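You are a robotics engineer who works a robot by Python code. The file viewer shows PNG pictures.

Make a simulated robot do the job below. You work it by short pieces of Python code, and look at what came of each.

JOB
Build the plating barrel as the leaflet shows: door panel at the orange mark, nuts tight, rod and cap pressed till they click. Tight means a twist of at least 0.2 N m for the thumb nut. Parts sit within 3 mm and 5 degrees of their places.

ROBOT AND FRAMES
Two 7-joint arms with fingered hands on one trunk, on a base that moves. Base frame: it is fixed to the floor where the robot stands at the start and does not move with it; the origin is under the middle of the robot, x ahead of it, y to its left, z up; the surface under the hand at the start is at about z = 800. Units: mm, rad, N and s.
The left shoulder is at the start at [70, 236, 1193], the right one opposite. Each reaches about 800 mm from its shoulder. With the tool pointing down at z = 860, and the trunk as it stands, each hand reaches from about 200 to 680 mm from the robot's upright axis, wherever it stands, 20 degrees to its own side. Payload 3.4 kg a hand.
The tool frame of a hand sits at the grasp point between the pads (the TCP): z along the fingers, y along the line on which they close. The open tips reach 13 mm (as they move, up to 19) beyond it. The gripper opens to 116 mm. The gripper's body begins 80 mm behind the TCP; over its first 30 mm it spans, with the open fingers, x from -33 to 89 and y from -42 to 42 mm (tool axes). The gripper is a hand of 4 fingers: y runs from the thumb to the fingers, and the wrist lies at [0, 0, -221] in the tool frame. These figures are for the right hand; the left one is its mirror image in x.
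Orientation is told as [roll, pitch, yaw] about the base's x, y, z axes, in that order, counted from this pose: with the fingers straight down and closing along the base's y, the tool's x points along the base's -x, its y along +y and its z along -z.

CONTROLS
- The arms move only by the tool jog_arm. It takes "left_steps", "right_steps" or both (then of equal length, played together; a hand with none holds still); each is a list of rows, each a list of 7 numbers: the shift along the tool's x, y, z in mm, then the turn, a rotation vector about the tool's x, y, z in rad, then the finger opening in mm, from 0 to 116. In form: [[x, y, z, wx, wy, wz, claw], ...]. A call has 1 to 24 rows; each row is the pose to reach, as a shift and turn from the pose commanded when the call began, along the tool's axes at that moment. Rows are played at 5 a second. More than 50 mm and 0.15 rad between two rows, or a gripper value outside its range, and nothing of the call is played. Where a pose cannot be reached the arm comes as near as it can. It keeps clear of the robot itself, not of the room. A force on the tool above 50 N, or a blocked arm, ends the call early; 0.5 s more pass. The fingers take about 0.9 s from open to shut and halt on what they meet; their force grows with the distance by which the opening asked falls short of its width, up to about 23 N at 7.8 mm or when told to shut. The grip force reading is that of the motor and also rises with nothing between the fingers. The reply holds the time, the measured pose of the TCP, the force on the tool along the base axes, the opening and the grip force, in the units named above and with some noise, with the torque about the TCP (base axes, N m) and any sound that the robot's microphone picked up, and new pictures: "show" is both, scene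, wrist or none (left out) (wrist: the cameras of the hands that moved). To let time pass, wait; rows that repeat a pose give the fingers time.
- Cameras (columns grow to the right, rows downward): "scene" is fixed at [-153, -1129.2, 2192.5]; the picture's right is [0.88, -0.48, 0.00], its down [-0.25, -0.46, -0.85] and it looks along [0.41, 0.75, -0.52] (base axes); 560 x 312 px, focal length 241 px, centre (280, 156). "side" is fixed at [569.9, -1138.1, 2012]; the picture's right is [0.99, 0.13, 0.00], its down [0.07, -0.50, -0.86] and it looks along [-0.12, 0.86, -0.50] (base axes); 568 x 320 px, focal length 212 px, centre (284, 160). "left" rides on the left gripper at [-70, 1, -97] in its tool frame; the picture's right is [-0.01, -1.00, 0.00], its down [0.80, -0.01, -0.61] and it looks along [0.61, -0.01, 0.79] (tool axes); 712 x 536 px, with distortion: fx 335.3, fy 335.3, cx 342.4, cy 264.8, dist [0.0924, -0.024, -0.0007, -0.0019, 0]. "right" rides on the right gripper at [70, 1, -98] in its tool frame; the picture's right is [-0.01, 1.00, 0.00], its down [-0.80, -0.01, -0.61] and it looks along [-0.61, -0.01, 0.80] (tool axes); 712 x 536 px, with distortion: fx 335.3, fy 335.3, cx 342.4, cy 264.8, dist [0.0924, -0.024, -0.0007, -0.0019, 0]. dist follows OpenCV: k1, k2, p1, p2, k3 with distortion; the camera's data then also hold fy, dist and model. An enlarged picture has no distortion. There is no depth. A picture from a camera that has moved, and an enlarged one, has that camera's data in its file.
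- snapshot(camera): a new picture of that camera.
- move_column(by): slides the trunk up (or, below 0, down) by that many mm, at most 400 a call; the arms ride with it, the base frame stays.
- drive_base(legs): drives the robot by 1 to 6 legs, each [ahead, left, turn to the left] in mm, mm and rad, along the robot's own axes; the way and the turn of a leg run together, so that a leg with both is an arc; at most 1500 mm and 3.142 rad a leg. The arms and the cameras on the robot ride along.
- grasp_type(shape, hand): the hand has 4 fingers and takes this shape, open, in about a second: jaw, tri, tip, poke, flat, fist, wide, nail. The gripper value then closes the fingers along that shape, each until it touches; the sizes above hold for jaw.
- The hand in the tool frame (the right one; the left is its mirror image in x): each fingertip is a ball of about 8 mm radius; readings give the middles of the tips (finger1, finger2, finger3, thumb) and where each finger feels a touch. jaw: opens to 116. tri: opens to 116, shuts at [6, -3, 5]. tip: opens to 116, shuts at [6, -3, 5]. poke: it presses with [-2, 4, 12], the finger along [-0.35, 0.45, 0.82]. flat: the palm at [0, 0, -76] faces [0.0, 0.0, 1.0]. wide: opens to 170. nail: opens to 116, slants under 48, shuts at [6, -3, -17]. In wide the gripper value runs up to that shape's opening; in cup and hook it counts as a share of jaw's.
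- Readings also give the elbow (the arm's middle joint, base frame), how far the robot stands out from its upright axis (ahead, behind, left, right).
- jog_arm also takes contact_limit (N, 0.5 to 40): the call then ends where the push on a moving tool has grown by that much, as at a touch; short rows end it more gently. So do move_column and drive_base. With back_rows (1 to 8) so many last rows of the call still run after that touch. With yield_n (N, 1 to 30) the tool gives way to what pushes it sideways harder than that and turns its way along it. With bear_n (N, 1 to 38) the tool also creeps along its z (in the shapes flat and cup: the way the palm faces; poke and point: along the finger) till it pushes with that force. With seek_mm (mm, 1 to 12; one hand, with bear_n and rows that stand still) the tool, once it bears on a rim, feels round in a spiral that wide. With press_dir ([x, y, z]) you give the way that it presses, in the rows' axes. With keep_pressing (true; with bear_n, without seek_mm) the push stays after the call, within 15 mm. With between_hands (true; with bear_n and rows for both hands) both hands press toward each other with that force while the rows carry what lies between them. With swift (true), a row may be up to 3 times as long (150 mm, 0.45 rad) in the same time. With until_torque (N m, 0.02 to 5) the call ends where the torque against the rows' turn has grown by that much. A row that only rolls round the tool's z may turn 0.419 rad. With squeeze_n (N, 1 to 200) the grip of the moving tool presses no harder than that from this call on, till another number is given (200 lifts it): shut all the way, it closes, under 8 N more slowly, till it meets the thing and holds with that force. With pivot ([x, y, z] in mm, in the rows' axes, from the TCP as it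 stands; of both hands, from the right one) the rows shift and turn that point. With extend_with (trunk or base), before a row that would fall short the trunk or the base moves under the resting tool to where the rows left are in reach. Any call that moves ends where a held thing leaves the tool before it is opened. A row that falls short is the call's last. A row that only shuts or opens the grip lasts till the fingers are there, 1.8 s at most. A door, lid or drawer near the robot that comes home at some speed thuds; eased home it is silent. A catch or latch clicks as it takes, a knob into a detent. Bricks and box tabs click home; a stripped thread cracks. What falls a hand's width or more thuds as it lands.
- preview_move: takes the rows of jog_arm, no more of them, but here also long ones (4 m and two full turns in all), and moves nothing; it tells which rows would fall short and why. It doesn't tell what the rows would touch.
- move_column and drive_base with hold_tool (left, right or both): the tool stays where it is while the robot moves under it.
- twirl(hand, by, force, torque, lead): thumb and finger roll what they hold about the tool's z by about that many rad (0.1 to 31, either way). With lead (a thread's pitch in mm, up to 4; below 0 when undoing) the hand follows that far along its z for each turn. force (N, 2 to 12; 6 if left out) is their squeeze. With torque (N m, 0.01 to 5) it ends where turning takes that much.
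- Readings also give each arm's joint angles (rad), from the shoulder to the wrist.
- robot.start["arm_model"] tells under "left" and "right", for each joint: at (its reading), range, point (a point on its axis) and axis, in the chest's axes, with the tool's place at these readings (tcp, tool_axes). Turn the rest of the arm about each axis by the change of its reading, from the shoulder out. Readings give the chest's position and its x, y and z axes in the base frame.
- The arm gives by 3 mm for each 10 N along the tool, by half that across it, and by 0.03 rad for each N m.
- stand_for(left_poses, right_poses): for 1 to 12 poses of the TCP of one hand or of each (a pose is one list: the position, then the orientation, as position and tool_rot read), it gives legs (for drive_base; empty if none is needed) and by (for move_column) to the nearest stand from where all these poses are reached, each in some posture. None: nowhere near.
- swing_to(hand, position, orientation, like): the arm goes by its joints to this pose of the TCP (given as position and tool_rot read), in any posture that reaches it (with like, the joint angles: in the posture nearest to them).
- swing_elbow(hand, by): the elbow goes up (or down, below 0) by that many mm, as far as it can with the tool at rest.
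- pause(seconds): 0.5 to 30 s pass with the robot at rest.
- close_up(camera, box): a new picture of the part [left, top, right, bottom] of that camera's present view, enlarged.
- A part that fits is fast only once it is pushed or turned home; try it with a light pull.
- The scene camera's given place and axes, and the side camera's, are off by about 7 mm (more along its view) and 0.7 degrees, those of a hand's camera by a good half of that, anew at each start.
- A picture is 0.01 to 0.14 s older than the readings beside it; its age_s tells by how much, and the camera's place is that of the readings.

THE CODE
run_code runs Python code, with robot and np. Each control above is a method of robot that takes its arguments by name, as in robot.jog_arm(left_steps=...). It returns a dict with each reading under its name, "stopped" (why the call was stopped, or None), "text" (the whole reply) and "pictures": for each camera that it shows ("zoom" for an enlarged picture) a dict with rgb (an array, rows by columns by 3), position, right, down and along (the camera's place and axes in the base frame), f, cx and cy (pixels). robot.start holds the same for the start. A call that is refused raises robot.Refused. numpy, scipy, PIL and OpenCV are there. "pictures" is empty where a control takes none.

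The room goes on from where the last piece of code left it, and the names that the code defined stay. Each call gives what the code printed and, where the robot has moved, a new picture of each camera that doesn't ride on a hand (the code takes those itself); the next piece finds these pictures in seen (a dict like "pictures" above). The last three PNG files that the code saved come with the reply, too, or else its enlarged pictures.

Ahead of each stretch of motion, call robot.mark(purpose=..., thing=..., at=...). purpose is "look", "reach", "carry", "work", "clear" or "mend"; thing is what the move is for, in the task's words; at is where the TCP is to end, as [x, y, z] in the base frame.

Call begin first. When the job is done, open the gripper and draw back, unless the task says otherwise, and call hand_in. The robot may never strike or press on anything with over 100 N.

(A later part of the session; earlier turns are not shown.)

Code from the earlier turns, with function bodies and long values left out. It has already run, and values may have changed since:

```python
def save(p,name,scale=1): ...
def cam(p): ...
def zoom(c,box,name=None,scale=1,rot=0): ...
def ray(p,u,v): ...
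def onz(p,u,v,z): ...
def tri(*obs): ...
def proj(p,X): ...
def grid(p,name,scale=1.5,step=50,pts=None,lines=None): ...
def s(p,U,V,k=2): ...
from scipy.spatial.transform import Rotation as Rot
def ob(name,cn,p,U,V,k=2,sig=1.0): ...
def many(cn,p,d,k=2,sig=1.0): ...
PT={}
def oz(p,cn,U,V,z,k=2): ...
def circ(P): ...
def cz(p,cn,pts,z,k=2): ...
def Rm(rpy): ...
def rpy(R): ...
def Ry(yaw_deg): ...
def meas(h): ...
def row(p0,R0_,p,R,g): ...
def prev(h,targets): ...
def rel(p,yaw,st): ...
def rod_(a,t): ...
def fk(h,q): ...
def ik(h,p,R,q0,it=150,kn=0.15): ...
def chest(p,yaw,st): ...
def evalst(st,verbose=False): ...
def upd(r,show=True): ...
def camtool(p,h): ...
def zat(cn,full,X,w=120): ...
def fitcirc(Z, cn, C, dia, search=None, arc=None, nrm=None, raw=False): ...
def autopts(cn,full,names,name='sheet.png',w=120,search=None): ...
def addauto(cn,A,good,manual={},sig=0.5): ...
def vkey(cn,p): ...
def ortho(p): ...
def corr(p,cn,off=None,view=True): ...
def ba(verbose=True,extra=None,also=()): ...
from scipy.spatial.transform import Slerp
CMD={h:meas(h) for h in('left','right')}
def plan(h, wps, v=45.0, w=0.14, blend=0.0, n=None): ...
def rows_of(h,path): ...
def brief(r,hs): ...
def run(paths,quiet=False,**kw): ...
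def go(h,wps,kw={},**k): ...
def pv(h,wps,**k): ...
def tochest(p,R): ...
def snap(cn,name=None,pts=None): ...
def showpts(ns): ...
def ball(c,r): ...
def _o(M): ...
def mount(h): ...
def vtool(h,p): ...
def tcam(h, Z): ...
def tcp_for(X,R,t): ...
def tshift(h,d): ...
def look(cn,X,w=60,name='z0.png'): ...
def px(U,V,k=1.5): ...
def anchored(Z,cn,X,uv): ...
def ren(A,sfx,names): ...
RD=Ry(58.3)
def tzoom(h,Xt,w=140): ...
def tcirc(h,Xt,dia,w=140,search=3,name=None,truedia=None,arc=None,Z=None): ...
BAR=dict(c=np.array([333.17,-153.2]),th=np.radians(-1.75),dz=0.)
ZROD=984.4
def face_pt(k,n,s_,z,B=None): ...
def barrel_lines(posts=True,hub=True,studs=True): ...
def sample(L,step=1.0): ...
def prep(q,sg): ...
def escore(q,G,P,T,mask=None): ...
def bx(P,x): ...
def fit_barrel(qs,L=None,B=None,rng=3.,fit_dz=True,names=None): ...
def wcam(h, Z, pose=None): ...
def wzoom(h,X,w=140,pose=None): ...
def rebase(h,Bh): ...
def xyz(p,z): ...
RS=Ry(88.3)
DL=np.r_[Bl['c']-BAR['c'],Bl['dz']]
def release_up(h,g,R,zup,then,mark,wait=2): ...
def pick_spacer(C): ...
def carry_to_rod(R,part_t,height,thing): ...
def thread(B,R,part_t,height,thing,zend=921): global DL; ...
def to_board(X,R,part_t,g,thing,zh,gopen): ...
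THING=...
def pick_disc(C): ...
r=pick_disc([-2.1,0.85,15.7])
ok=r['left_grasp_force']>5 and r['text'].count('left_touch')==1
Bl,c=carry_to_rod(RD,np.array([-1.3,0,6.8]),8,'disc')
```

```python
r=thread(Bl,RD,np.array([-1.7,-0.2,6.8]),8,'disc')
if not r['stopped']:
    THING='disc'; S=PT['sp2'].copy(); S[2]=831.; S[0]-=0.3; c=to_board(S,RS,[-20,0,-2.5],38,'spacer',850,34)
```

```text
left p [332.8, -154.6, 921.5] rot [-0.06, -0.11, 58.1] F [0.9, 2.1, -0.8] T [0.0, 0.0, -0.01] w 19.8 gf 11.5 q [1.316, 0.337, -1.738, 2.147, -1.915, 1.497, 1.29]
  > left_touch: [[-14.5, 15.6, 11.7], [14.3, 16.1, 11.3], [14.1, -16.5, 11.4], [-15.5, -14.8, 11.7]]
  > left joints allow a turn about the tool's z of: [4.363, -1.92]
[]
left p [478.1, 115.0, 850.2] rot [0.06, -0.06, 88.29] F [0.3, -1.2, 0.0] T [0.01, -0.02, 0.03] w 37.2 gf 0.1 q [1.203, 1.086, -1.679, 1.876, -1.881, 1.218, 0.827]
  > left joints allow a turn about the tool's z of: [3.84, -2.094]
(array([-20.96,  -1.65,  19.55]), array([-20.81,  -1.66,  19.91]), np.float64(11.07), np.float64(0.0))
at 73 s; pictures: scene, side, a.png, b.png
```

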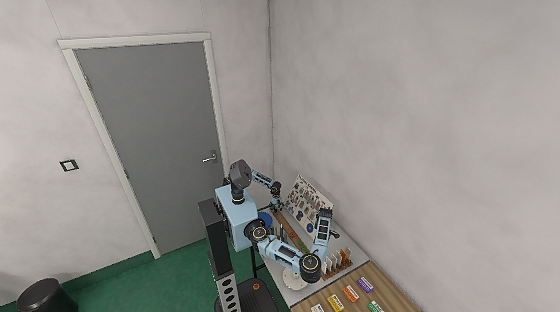

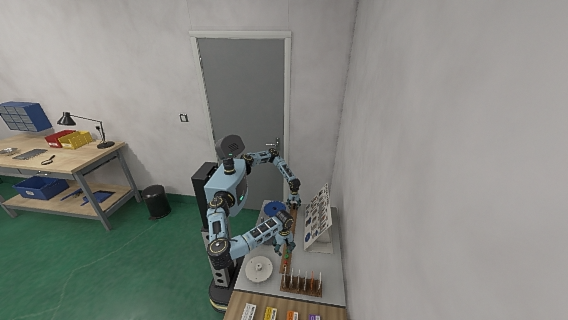

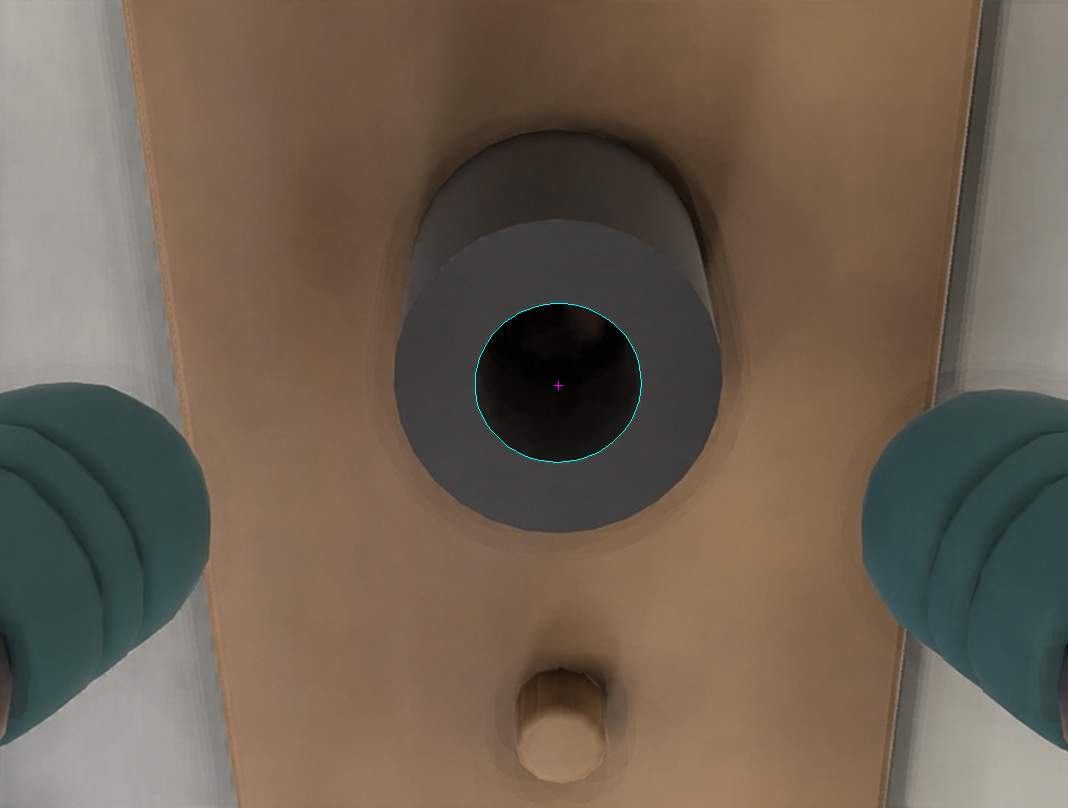

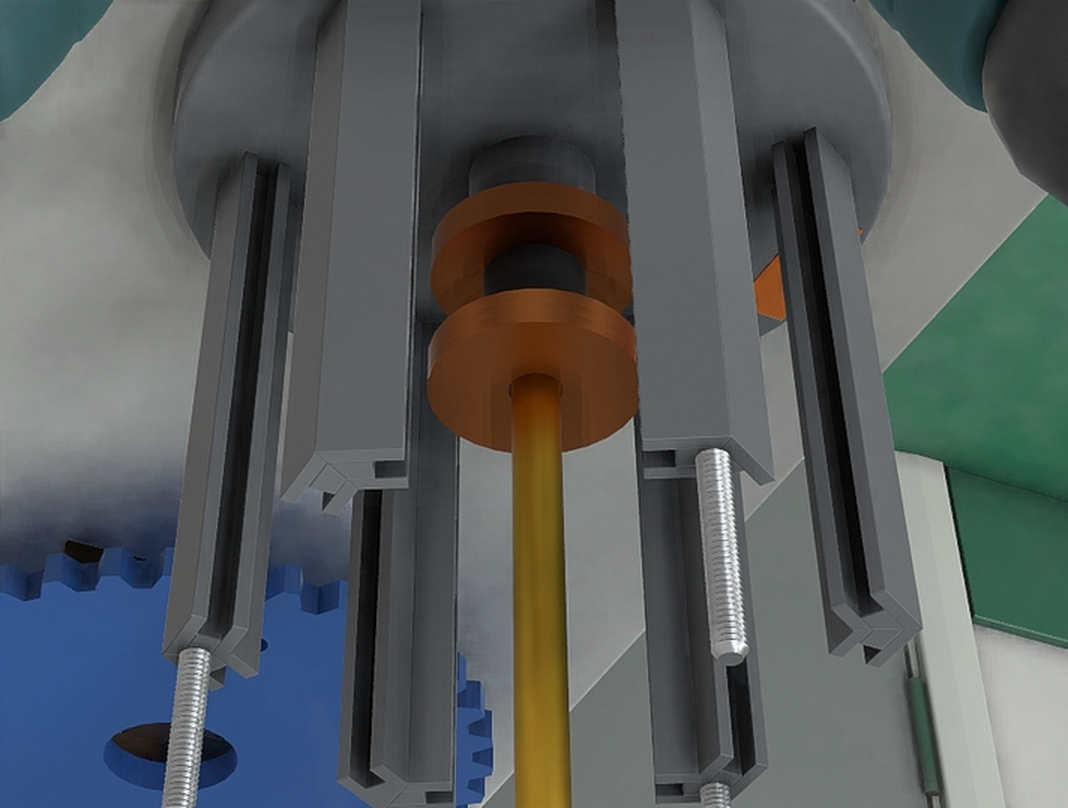

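```python
def pick_spacer(C):
    p=tshift('left',[C[0]+19.8,C[1]-0.3,C[2]+0.0])
    r=run({'left':[(p+[0,0,9],RS,33),(p,RS,28),(p,RS,0),(p,RS,0),(p,RS,0)]},squeeze_n=14); print(r['left_fingertips'])
    c=tcirc('left',[-20,0,0],11.1,search=3,w=200,name='c.png'); print(c)
    return r,c
r,c=pick_spacer([-20.9,-1.65,19.7])
if r['left_grasp_force']>8 and 'left_touch' in r['text']:
    Bl,c=carry_to_rod(RS,(c[0]+c[1])/2,20,'spacer')
```

```text
left p [478.7, 115.3, 830.5] rot [-0.17, 0.17, 88.35] F [-0.9, 0.1, 0.5] T [0.01, -0.02, 0.04] w 13.2 gf 13.8 q [1.166, 1.059, -1.689, 1.827, -1.906, 1.169, 0.822]
  > left_mean force: [-0.24, 0.02, -0.03]
  > left_touch: [[-18.1, 11.0, 3.7], -, -, [-19.5, -11.1, 2.8]]
  > right_mean force: [-0.11, -0.01, -0.22]
  > left joints allow a turn about the tool's z of: [3.84, -2.269]
[[-19.2, 15.6, 4.1], [20.3, 5.8, 4.1], [19.7, -4.7, 5.1], [-19.1, -17.3, 3.4]]
(array([-20.47,  -1.01,   0.  ]), array([-21.24,  -0.99,  -1.52]), np.float64(11.28), np.float64(0.0))
left p [331.3, -173.2, 1011.9] rot [-0.17, 0.06, 88.35] F [0.5, -0.1, 0.8] T [0.0, -0.04, 0.01] w 12.7 gf 6.9 q [1.443, 0.262, -1.517, 2.164, -1.667, 1.658, 1.869]
  > left_touch: [[-16.7, 8.9, 4.1], -, -, [-20.0, -11.6, 2.9]]
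  > left joints allow a turn about the tool's z of: [4.712, -1.222]
(array([-20.63,  -1.39,  -0.76]), array([-20.96,  -1.38,  -1.4 ]), np.float64(11.18), np.float64(0.01))
barrel c [ 333.54 -153.06] th -1.78 dz -1.56 score 1992 (off: 657)
at 79 s; pictures: scene, side, c.png, a.png, b.png
```

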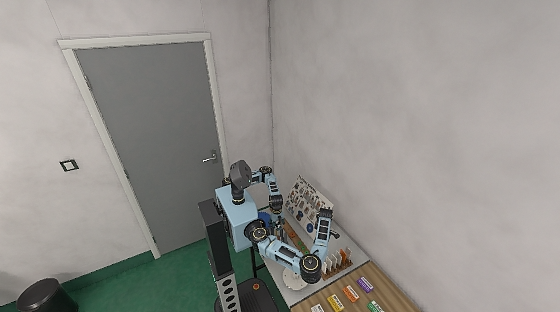

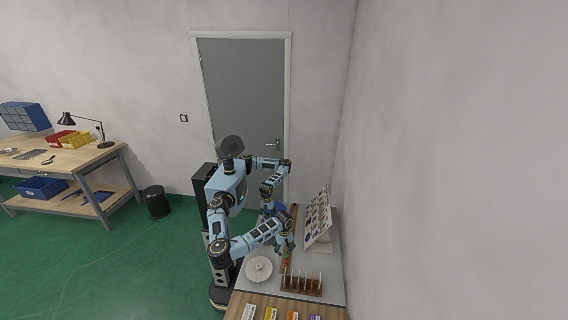

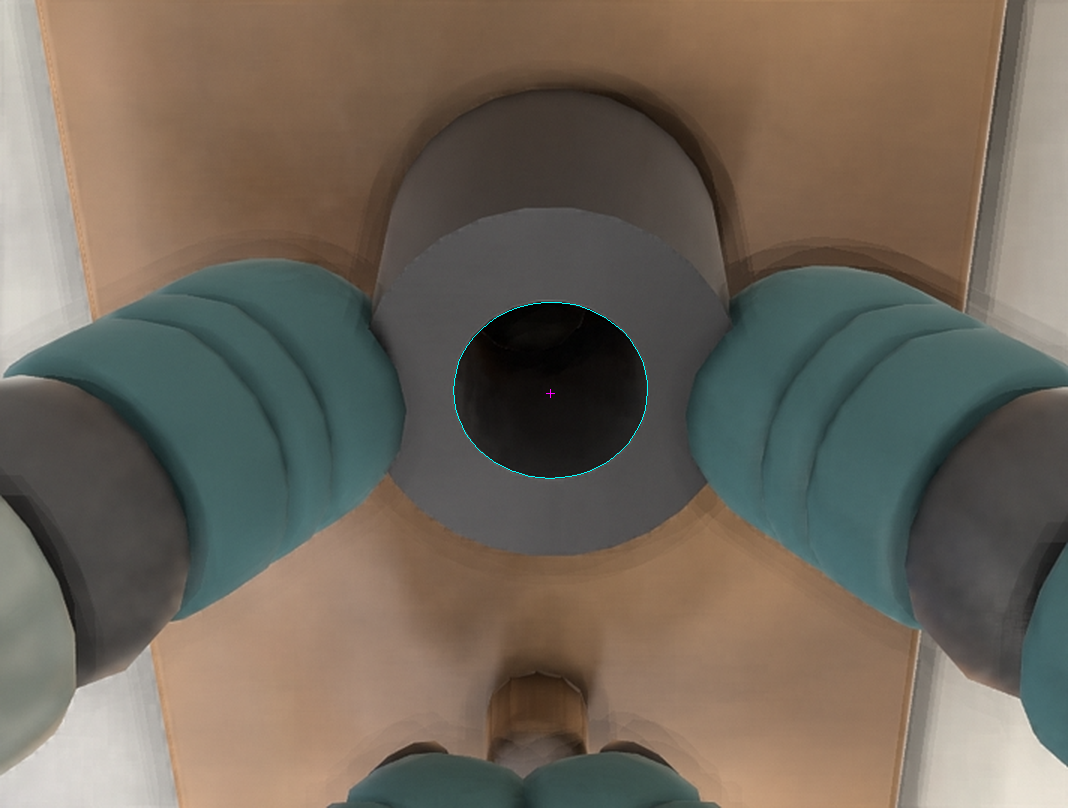

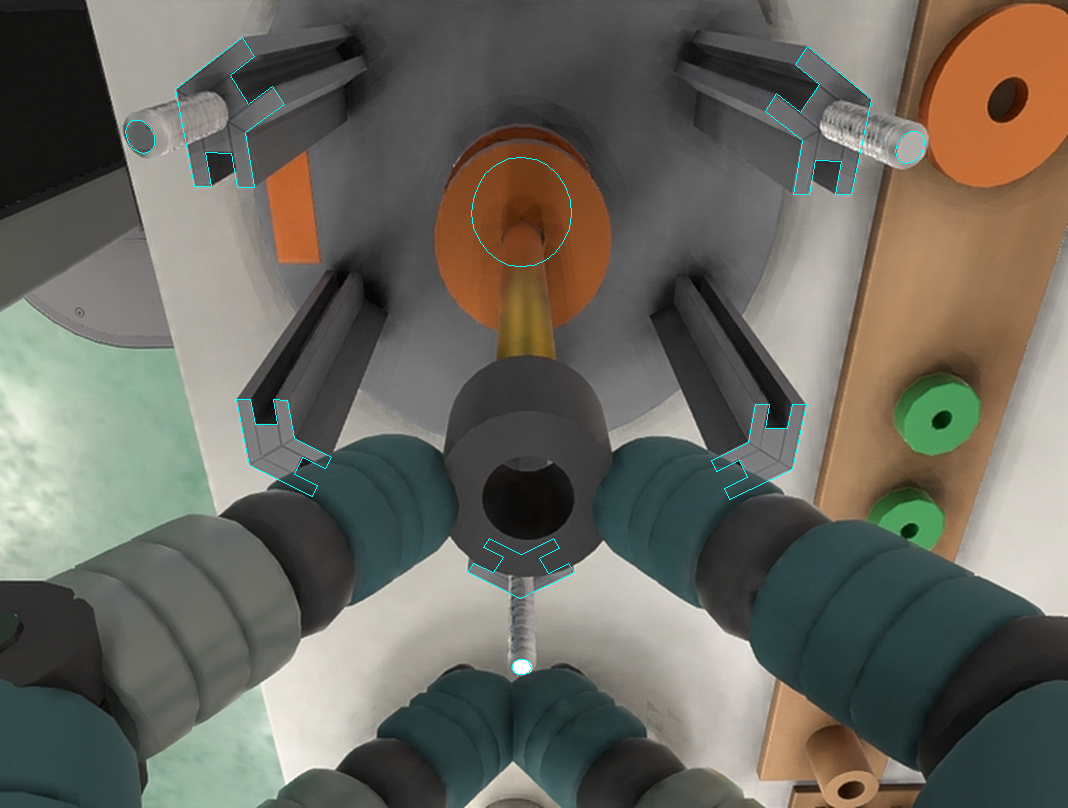

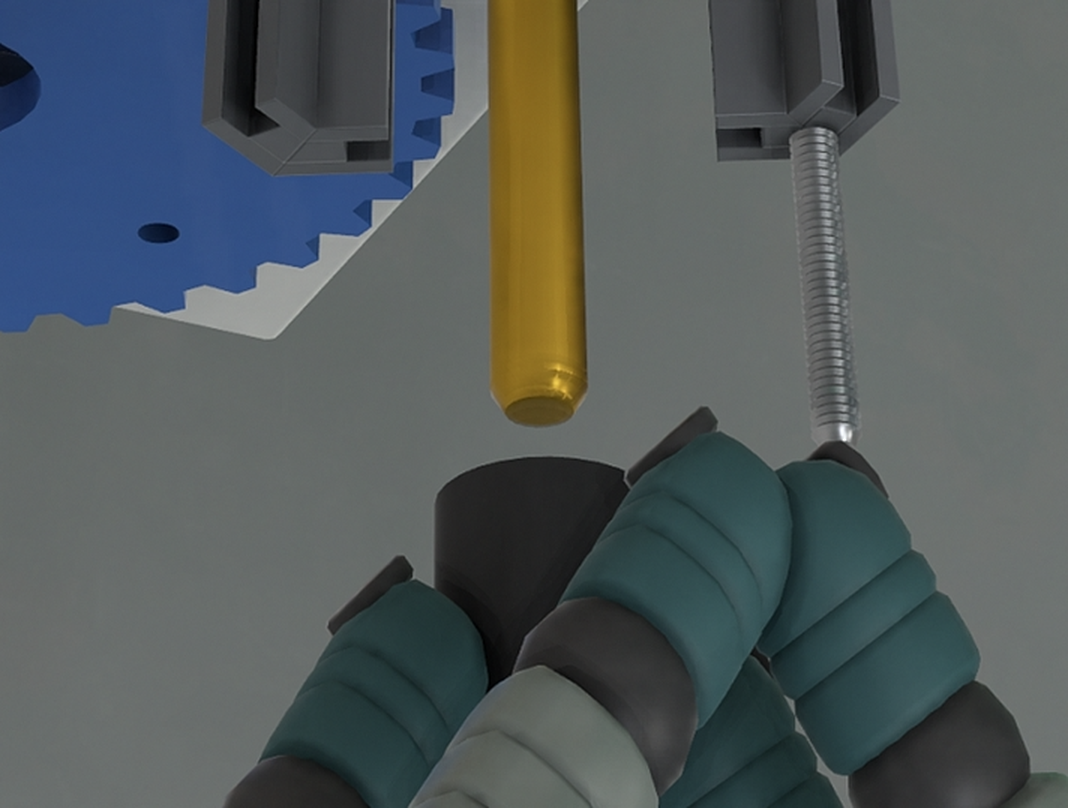

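```python
r=thread(Bl,RS,np.array([-20.8,-1.3,-1.1]),20,'spacer')
if not r['stopped']:
    THING='spacer'; c=to_board(PT['d1'].copy(),RD,[-1.3,0,2.5],42,'disc',836,34)
```

```text
left p [332.2, -173.6, 920.5] rot [-0.17, 0.06, 88.35] F [-0.1, -0.3, -0.4] T [-0.01, -0.03, 0.0] w 12.9 gf 6.3 q [1.325, 0.269, -1.735, 2.1, -1.897, 1.497, 1.834]
  > left_touch: [[-18.2, 10.2, 3.4], -, -, [-20.1, -12.1, 4.5]]
  > left joints allow a turn about the tool's z of: [4.887, -1.222]
[]
left p [472.0, -132.6, 835.4] rot [0.11, -0.17, 58.33] F [-0.9, 0.9, -0.1] T [0.04, -0.02, 0.0] w 41.5 gf 0.1 q [1.222, 0.333, -1.747, 1.597, -1.925, 1.304, 0.791]
  > left joints allow a turn about the tool's z of: [3.84, -2.793]
(array([-4.28,  1.08, 15.9 ]), array([-3.9 ,  1.09, 16.55]), np.float64(11.04), np.float64(0.01))
at 87 s; pictures: scene, side, a.png, b.png
```

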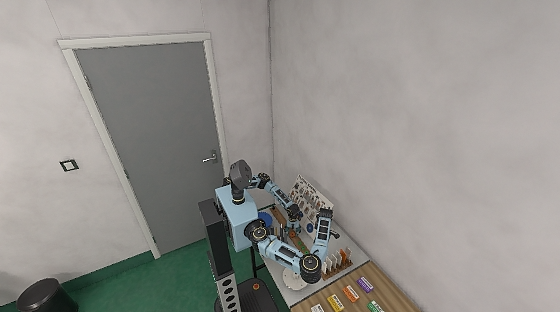

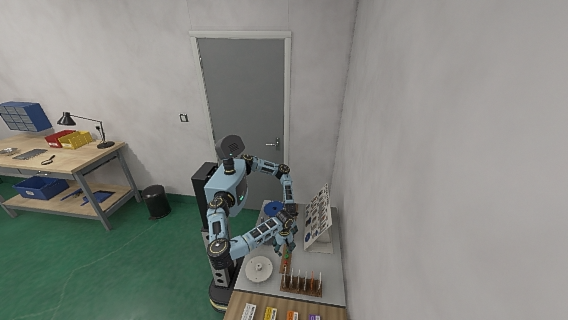

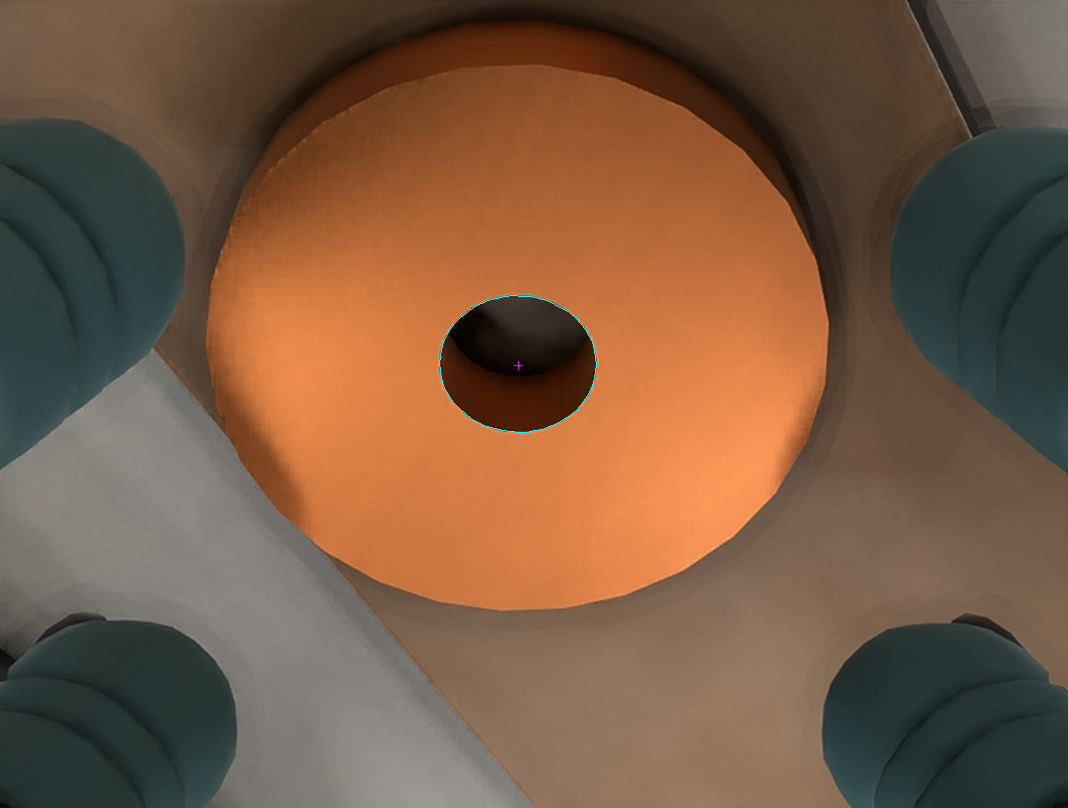

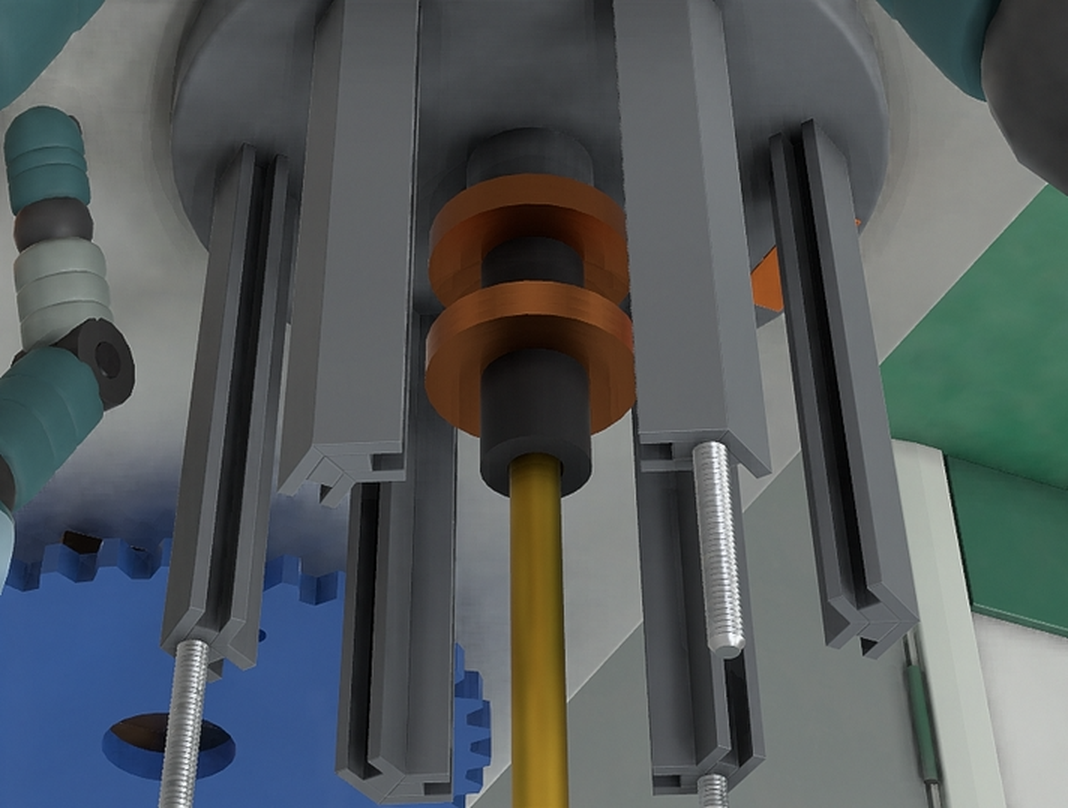

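```python
def carry_to_rod(R,part_t,height,thing,dway=110,lean=12):
    p=CMD['left'][0].copy(); t=tcp_for([*BAR['c'],ZROD+height+7],R,part_t)
    robot.mark(purpose='carry',thing=thing,at=t.tolist())
    tt=t+DL; d=(p-tt); d[2]=0; d/=np.linalg.norm(d)
    r=go('left',[(p+[0,0,26],R,0,14),(p+[0,0,80]-lean*d,R,0,38),(xyz(tt+dway*d,1014),R,0,45),(tt+12*d+[0,0,3],R,0,38),(tt,R,0,14)],blend=0.7)
    CMD['left']=(t,R)
    c=tcirc('left',part_t,11.1,search=3,w=240); print(c)
    ZA=wcam('left',zoom('left',[130,0,560,324])); B=fit_barrel([ZA],names=['a.png'])
    R7=snap('right'); ZB=zat('right',R7,[333,-153,985],100); grid(corr(ZB,'right'),'b.png',1.5,0)
    return B,c
r=pick_disc([-4.1,1.08,16.2])
if r['left_grasp_force']>3 and 'left_touch' in r['text']:
    Bl,c=carry_to_rod(RD,np.array([-1.5,0,6.8]),8,'disc',dway=135,lean=0)
```

```text
left p [472.2, -131.2, 825.8] rot [-0.11, -0.23, 58.27] F [-1.2, 0.4, 7.7] T [0.01, 0.01, -0.01] w 20.6 gf 6.8 q [1.204, 0.333, -1.758, 1.578, -1.941, 1.281, 0.782]
  > left_mean force: [-0.34, -0.17, 1.86]
  > left_touch: [[-14.7, 13.8, 10.6], [14.7, 15.0, 11.7], [15.8, -15.4, 11.2], [-15.7, -13.6, 11.3]]
  > right_mean force: [-0.02, -0.04, -0.02]
  > left joints allow a turn about the tool's z of: [3.84, -2.793]
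[[-18.8, 15.3, 2.9], [19.5, 16.4, 3.9], [18.8, -16.3, 2.3], [-18.7, -14.8, 2.0]]
(array([-1.87, -0.3 ,  5.  ]), array([-1.07, -0.31,  6.2 ]), np.float64(10.97), np.float64(0.01))
left p [333.5, -153.5, 1005.8] rot [-0.06, 0.06, 58.44] F [0.2, -0.3, -0.7] T [-0.01, -0.03, -0.01] w 19.4 gf 12.3 q [1.47, 0.344, -1.557, 2.22, -1.663, 1.611, 1.323]
  > left_touch: [[-14.0, 14.6, 13.4], [13.5, 16.0, 12.6], [14.7, -16.5, 11.7], [-15.2, -14.9, 11.6]]
  > left joints allow a turn about the tool's z of: [4.189, -1.745]
(array([-1.46, -0.52,  6.8 ]), array([-1.12, -0.52,  7.33]), np.float64(11.04), np.float64(0.0))
barrel c [ 333.26 -153.21] th -1.80 dz 0.22 score 1945 (off: 834)
at 92 s; pictures: scene, side, c.png, a.png, b.png
```

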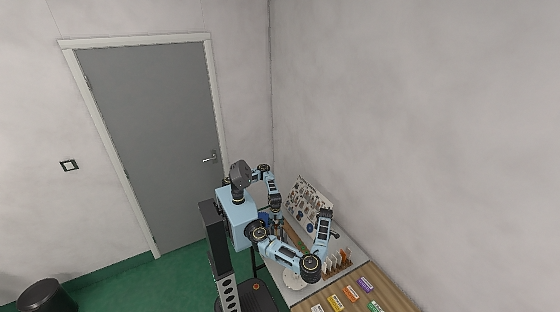

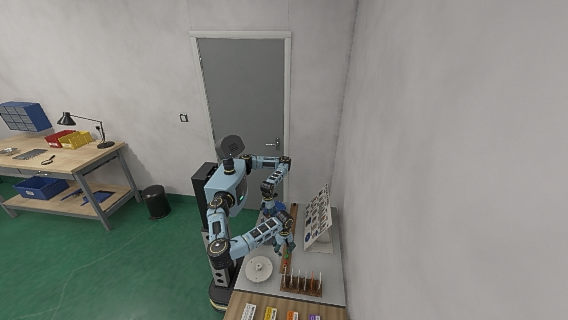

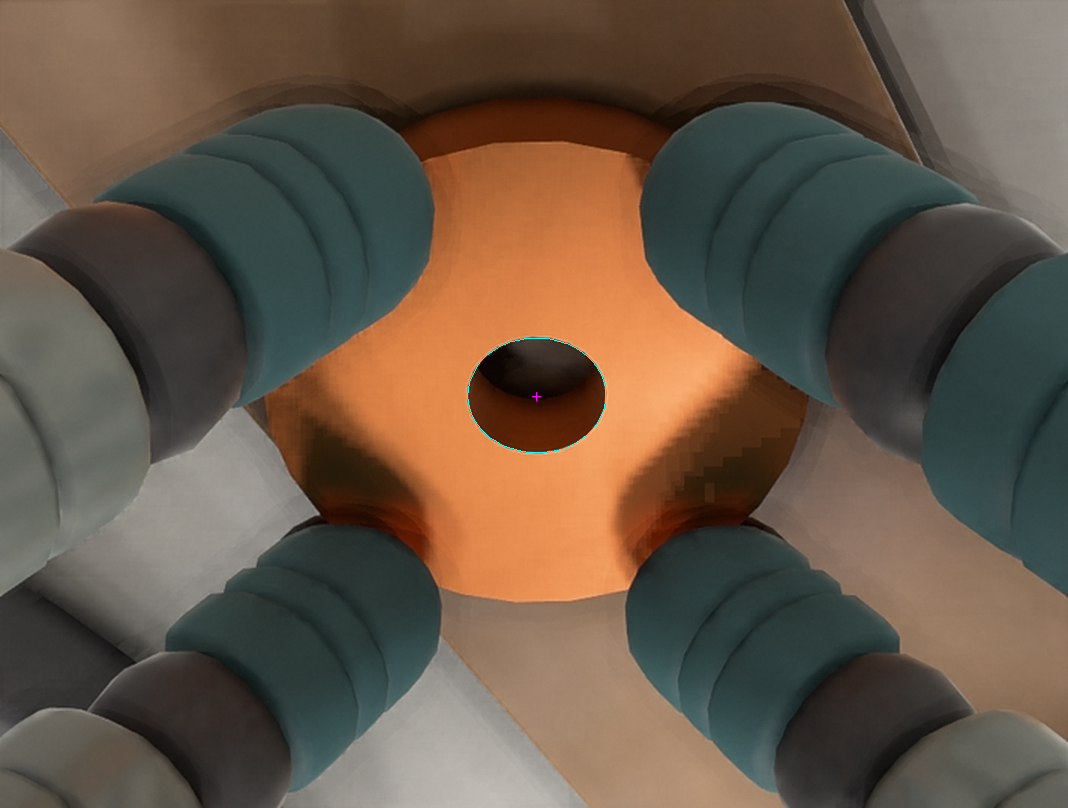

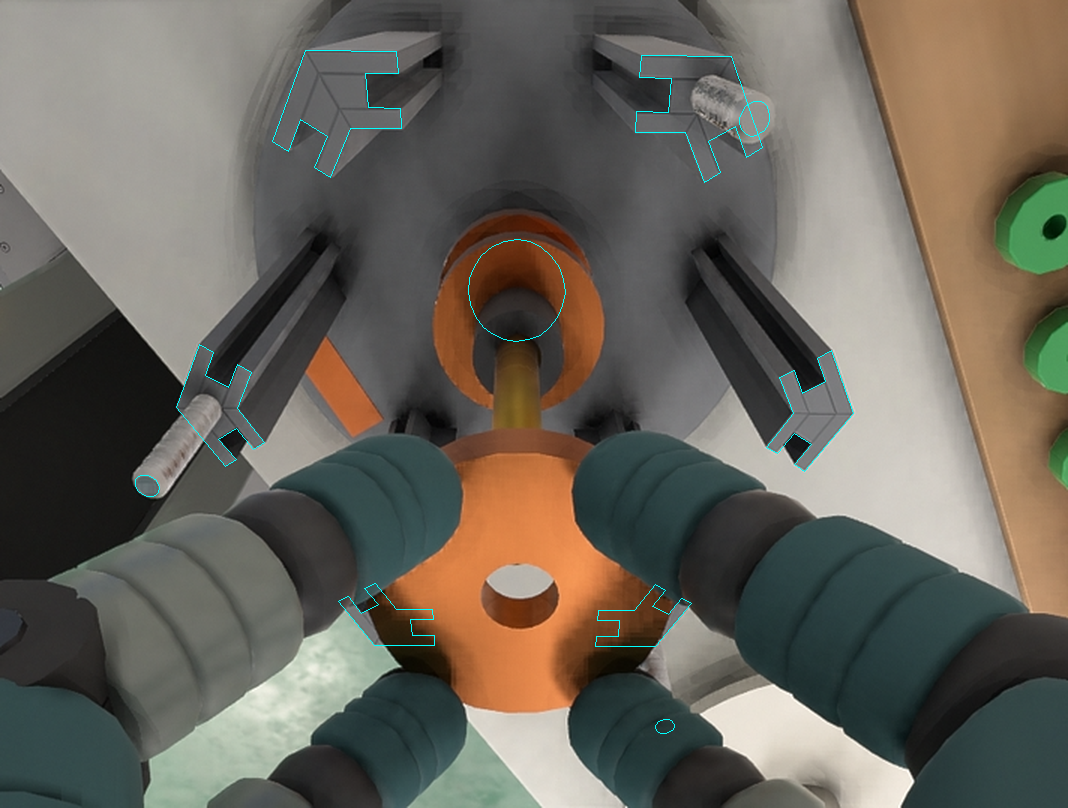

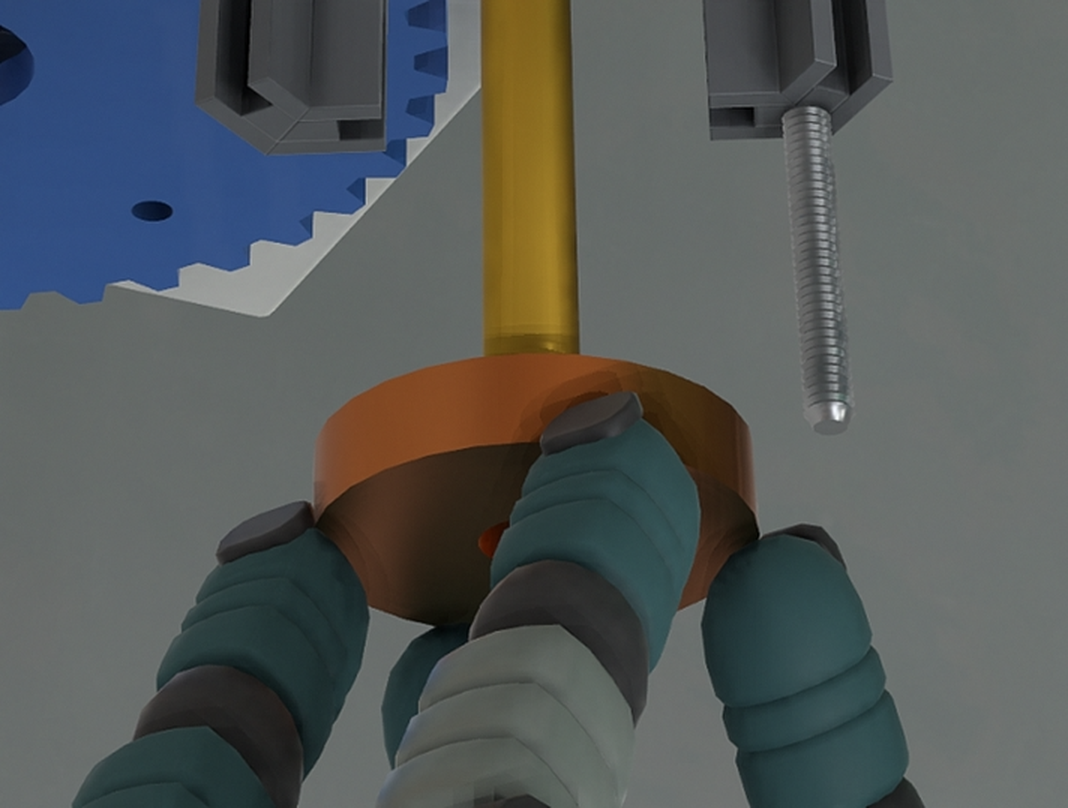

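```python
r=thread(Bl,RD,np.array([-1.3,-0.5,7.0]),8,'disc',zend=919)
if not r['stopped']:
    THING='disc'; S=PT['sp3'].copy(); S[2]=831.; c=to_board(S,RS,[-20,0,0],38,'spacer',850,34)
```

```text
left p [332.3, -153.5, 918.5] rot [0.11, 0.0, 58.33] F [-0.1, -0.3, -0.8] T [0.0, -0.02, 0.02] w 19.4 gf 12.5 q [1.337, 0.34, -1.752, 2.15, -1.901, 1.478, 1.295]
  > left_touch: [[-13.7, 15.1, 12.9], [13.9, 16.7, 13.3], [14.1, -15.6, 11.2], [-14.7, -15.3, 11.6]]
  > left joints allow a turn about the tool's z of: [4.363, -1.92]
[]
left p [479.6, 151.3, 849.9] rot [0.06, -0.06, 88.18] F [0.6, 0.6, -0.7] T [0.0, -0.01, 0.01] w 37.8 gf 0.0 q [1.223, 1.157, -1.709, 1.838, -1.845, 1.175, 0.717]
  > left joints allow a turn about the tool's z of: [3.665, -2.269]
(array([-22.02,   0.06,  18.21]), array([-21.98,   0.06,  18.3 ]), np.float64(11.09), np.float64(0.0))
at 101 s; pictures: scene, side, a.png, b.png
```

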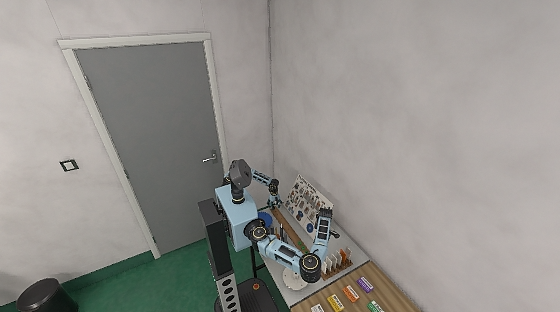

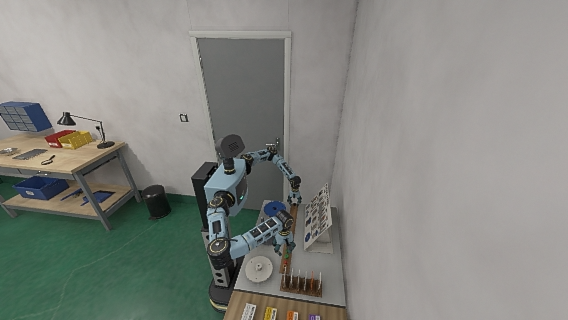

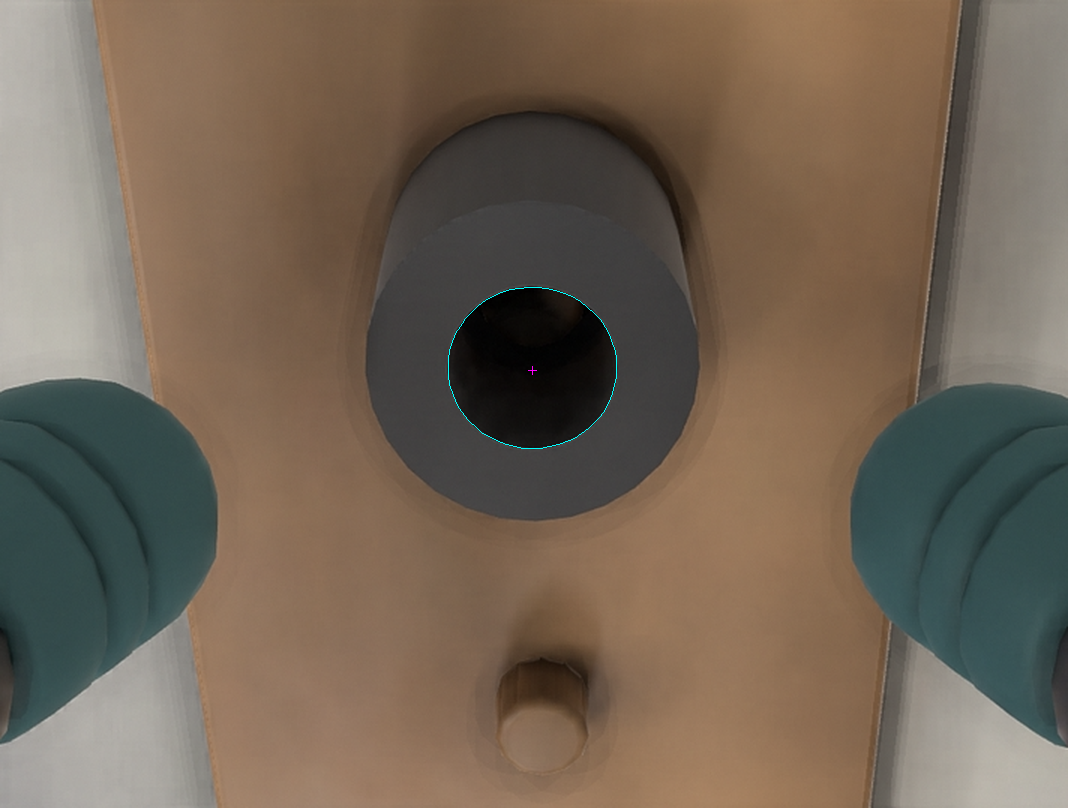

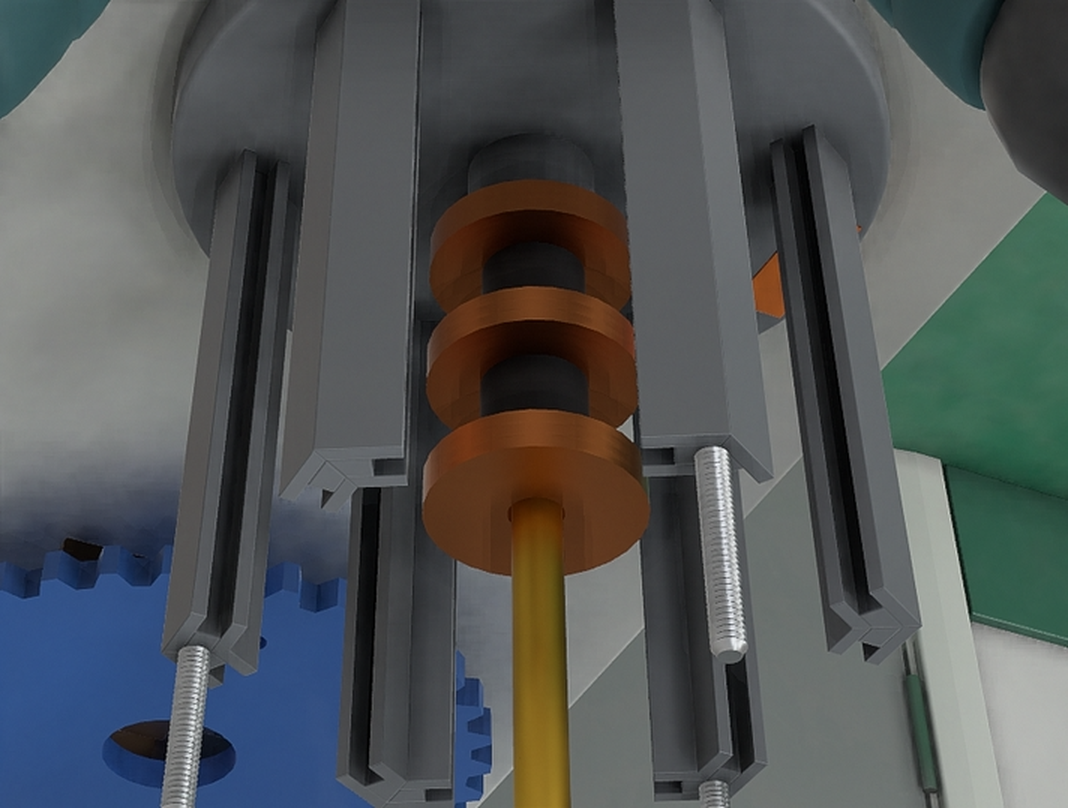

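```python
r,c=pick_spacer([-22.0,0.06,18.8])
if r['left_grasp_force']>5 and 'left_touch' in r['text']:
    Bl,c=carry_to_rod(RS,(c[0]+c[1])/2,20,'spacer')
```

```text
left p [478.9, 153.4, 830.4] rot [0.06, -0.06, 88.18] F [0.8, -0.7, -1.6] T [-0.01, 0.01, 0.01] w 14.1 gf 14.0 q [1.187, 1.131, -1.719, 1.794, -1.864, 1.131, 0.712]
  > left_mean force: [-0.38, -0.06, -0.13]
  > left_touch: [[-16.6, 9.6, 2.9], -, -, [-19.7, -11.0, 3.2]]
  > right_mean force: [-0.08, 0.41, -0.1]
  > left joints allow a turn about the tool's z of: [3.665, -2.269]
[[-18.5, 15.5, 3.4], [19.2, 6.8, 4.7], [18.8, -5.5, 4.0], [-18.9, -15.8, 2.6]]
(array([-19.36,  -0.61,   0.  ]), array([-20.4 ,  -0.59,  -2.  ]), np.float64(11.34), np.float64(0.01))
left p [332.2, -172.5, 1009.2] rot [-0.11, 0.17, 88.24] F [0.8, 0.2, 0.0] T [-0.01, 0.01, 0.01] w 13.8 gf 13.9 q [1.456, 0.272, -1.546, 2.164, -1.672, 1.625, 1.859]
  > left_touch: [[-18.1, 9.7, 2.5], -, -, [-20.1, -10.6, 3.1]]
  > left joints allow a turn about the tool's z of: [4.712, -1.047]
(array([-19.89,  -0.47,  -1.  ]), array([-20.42,  -0.46,  -2.01]), np.float64(11.22), np.float64(0.01))
barrel c [ 332.93 -152.37] th -1.73 dz 0.88 score 1956 (off: 669)
at 108 s; pictures: scene, side, c.png, a.png, b.png
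```

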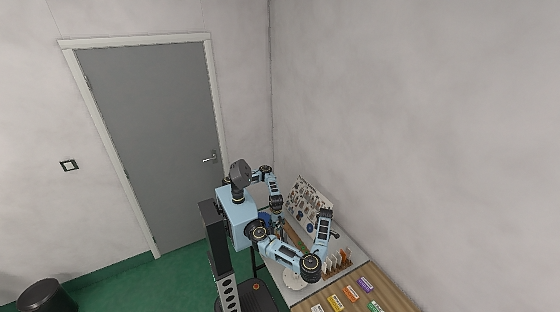

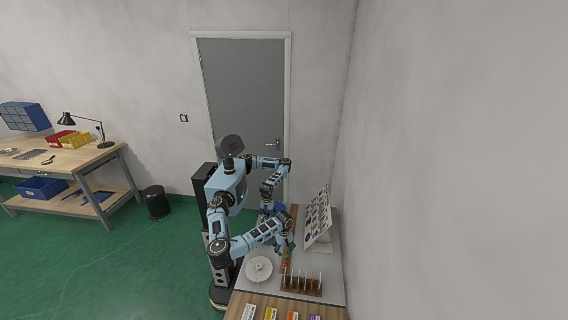

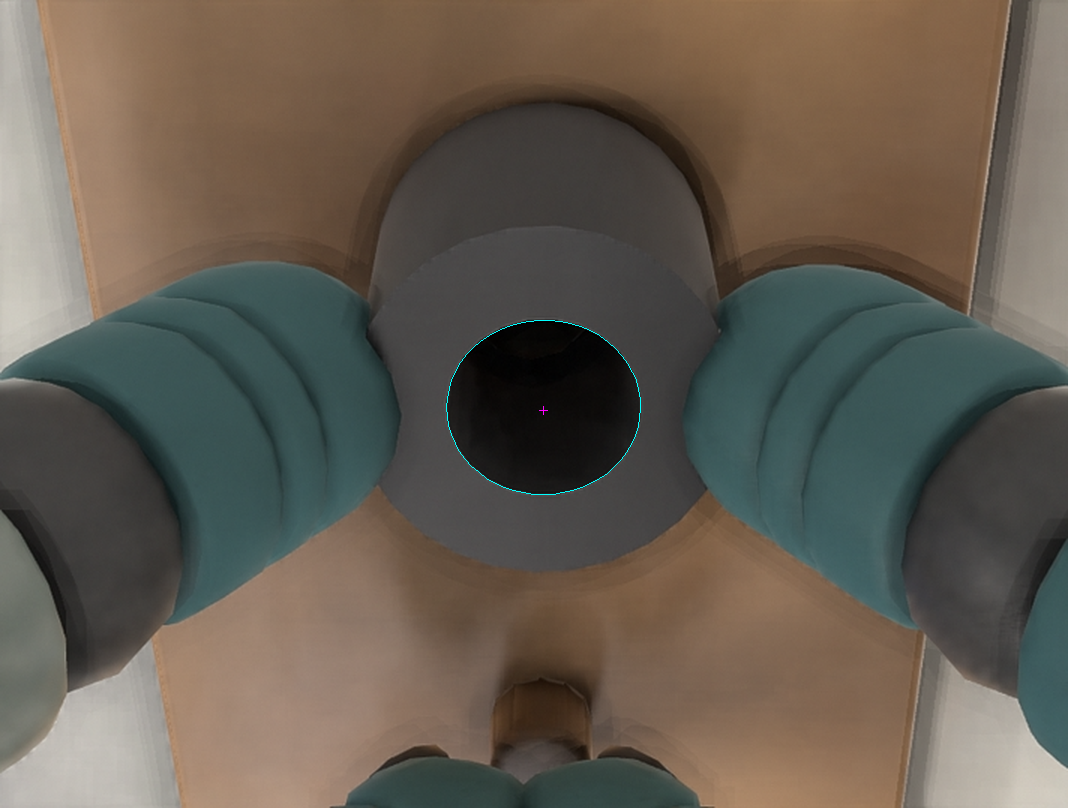

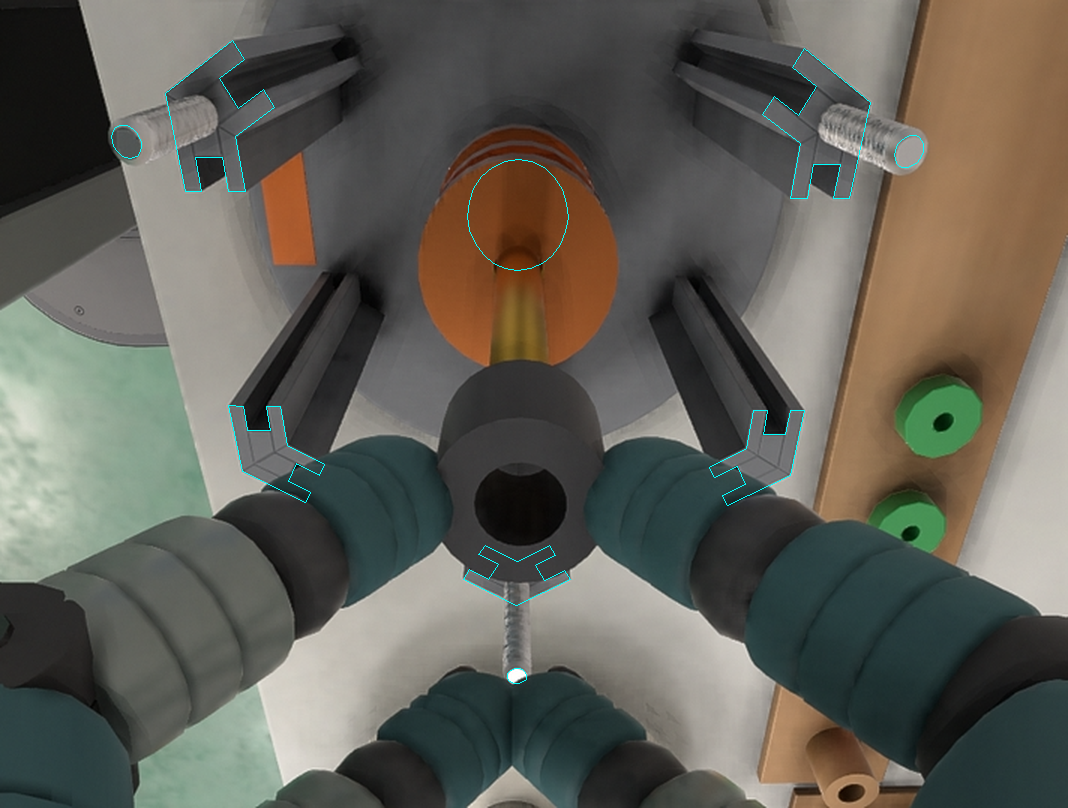

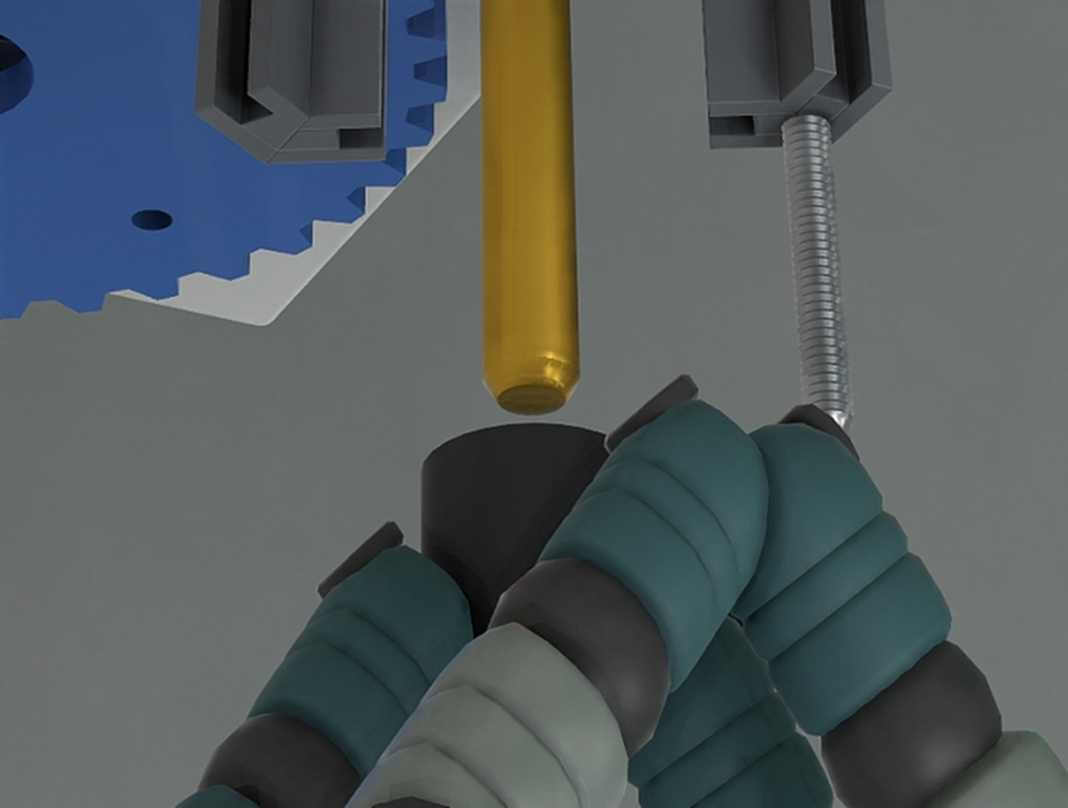

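```python
r=thread(Bl,RS,np.array([-20.2,-0.45,-1.6]),20,'spacer',zend=925)
if (not r['stopped']) or r['left_position'][2]<932:
    W_L=np.array([365,80,1060.])
    p,R_=release_up('left',34,None,1010,None,'spacer')
    robot.mark(purpose='clear',thing='spacer',at=W_L.tolist())
    r=go('left',[(xyz(p,1012),R_,34,35),(xyz(p+[10,80,0],1035),R_,70,45),(W_L,Ry(82),100,45)],blend=0.7)
    R7=snap('right'); ZB=zat('right',R7,[333,-153,900],160); grid(corr(ZB,'right'),'b.png',1.5,0)
    L9=snap('left','a.png')
```

```text
left p [333.1, -172.3, 926.3] rot [-0.17, 0.11, 88.41] F [-1.5, -0.2, 0.5] T [-0.01, 0.01, 0.03] w 13.7 gf 13.6 q [1.332, 0.271, -1.731, 2.096, -1.887, 1.494, 1.829]
  > left_touch: [[-18.2, 9.6, 3.2], -, -, [-19.8, -10.9, 2.7]]
  > left joints allow a turn about the tool's z of: [4.887, -1.222]
[]
left p [366.7, 82.2, 1060.3] rot [-0.11, 0.17, 82.28] F [-0.3, 0.5, -0.1] T [0.0, 0.01, 0.0] w 101.7 gf 0.0 q [1.456, 1.368, -1.309, 2.499, -1.466, 1.676, 0.997]
  > left joints allow a turn about the tool's z of: [4.014, -1.92]
at 115 s; pictures: scene, side, b.png, a.png
```

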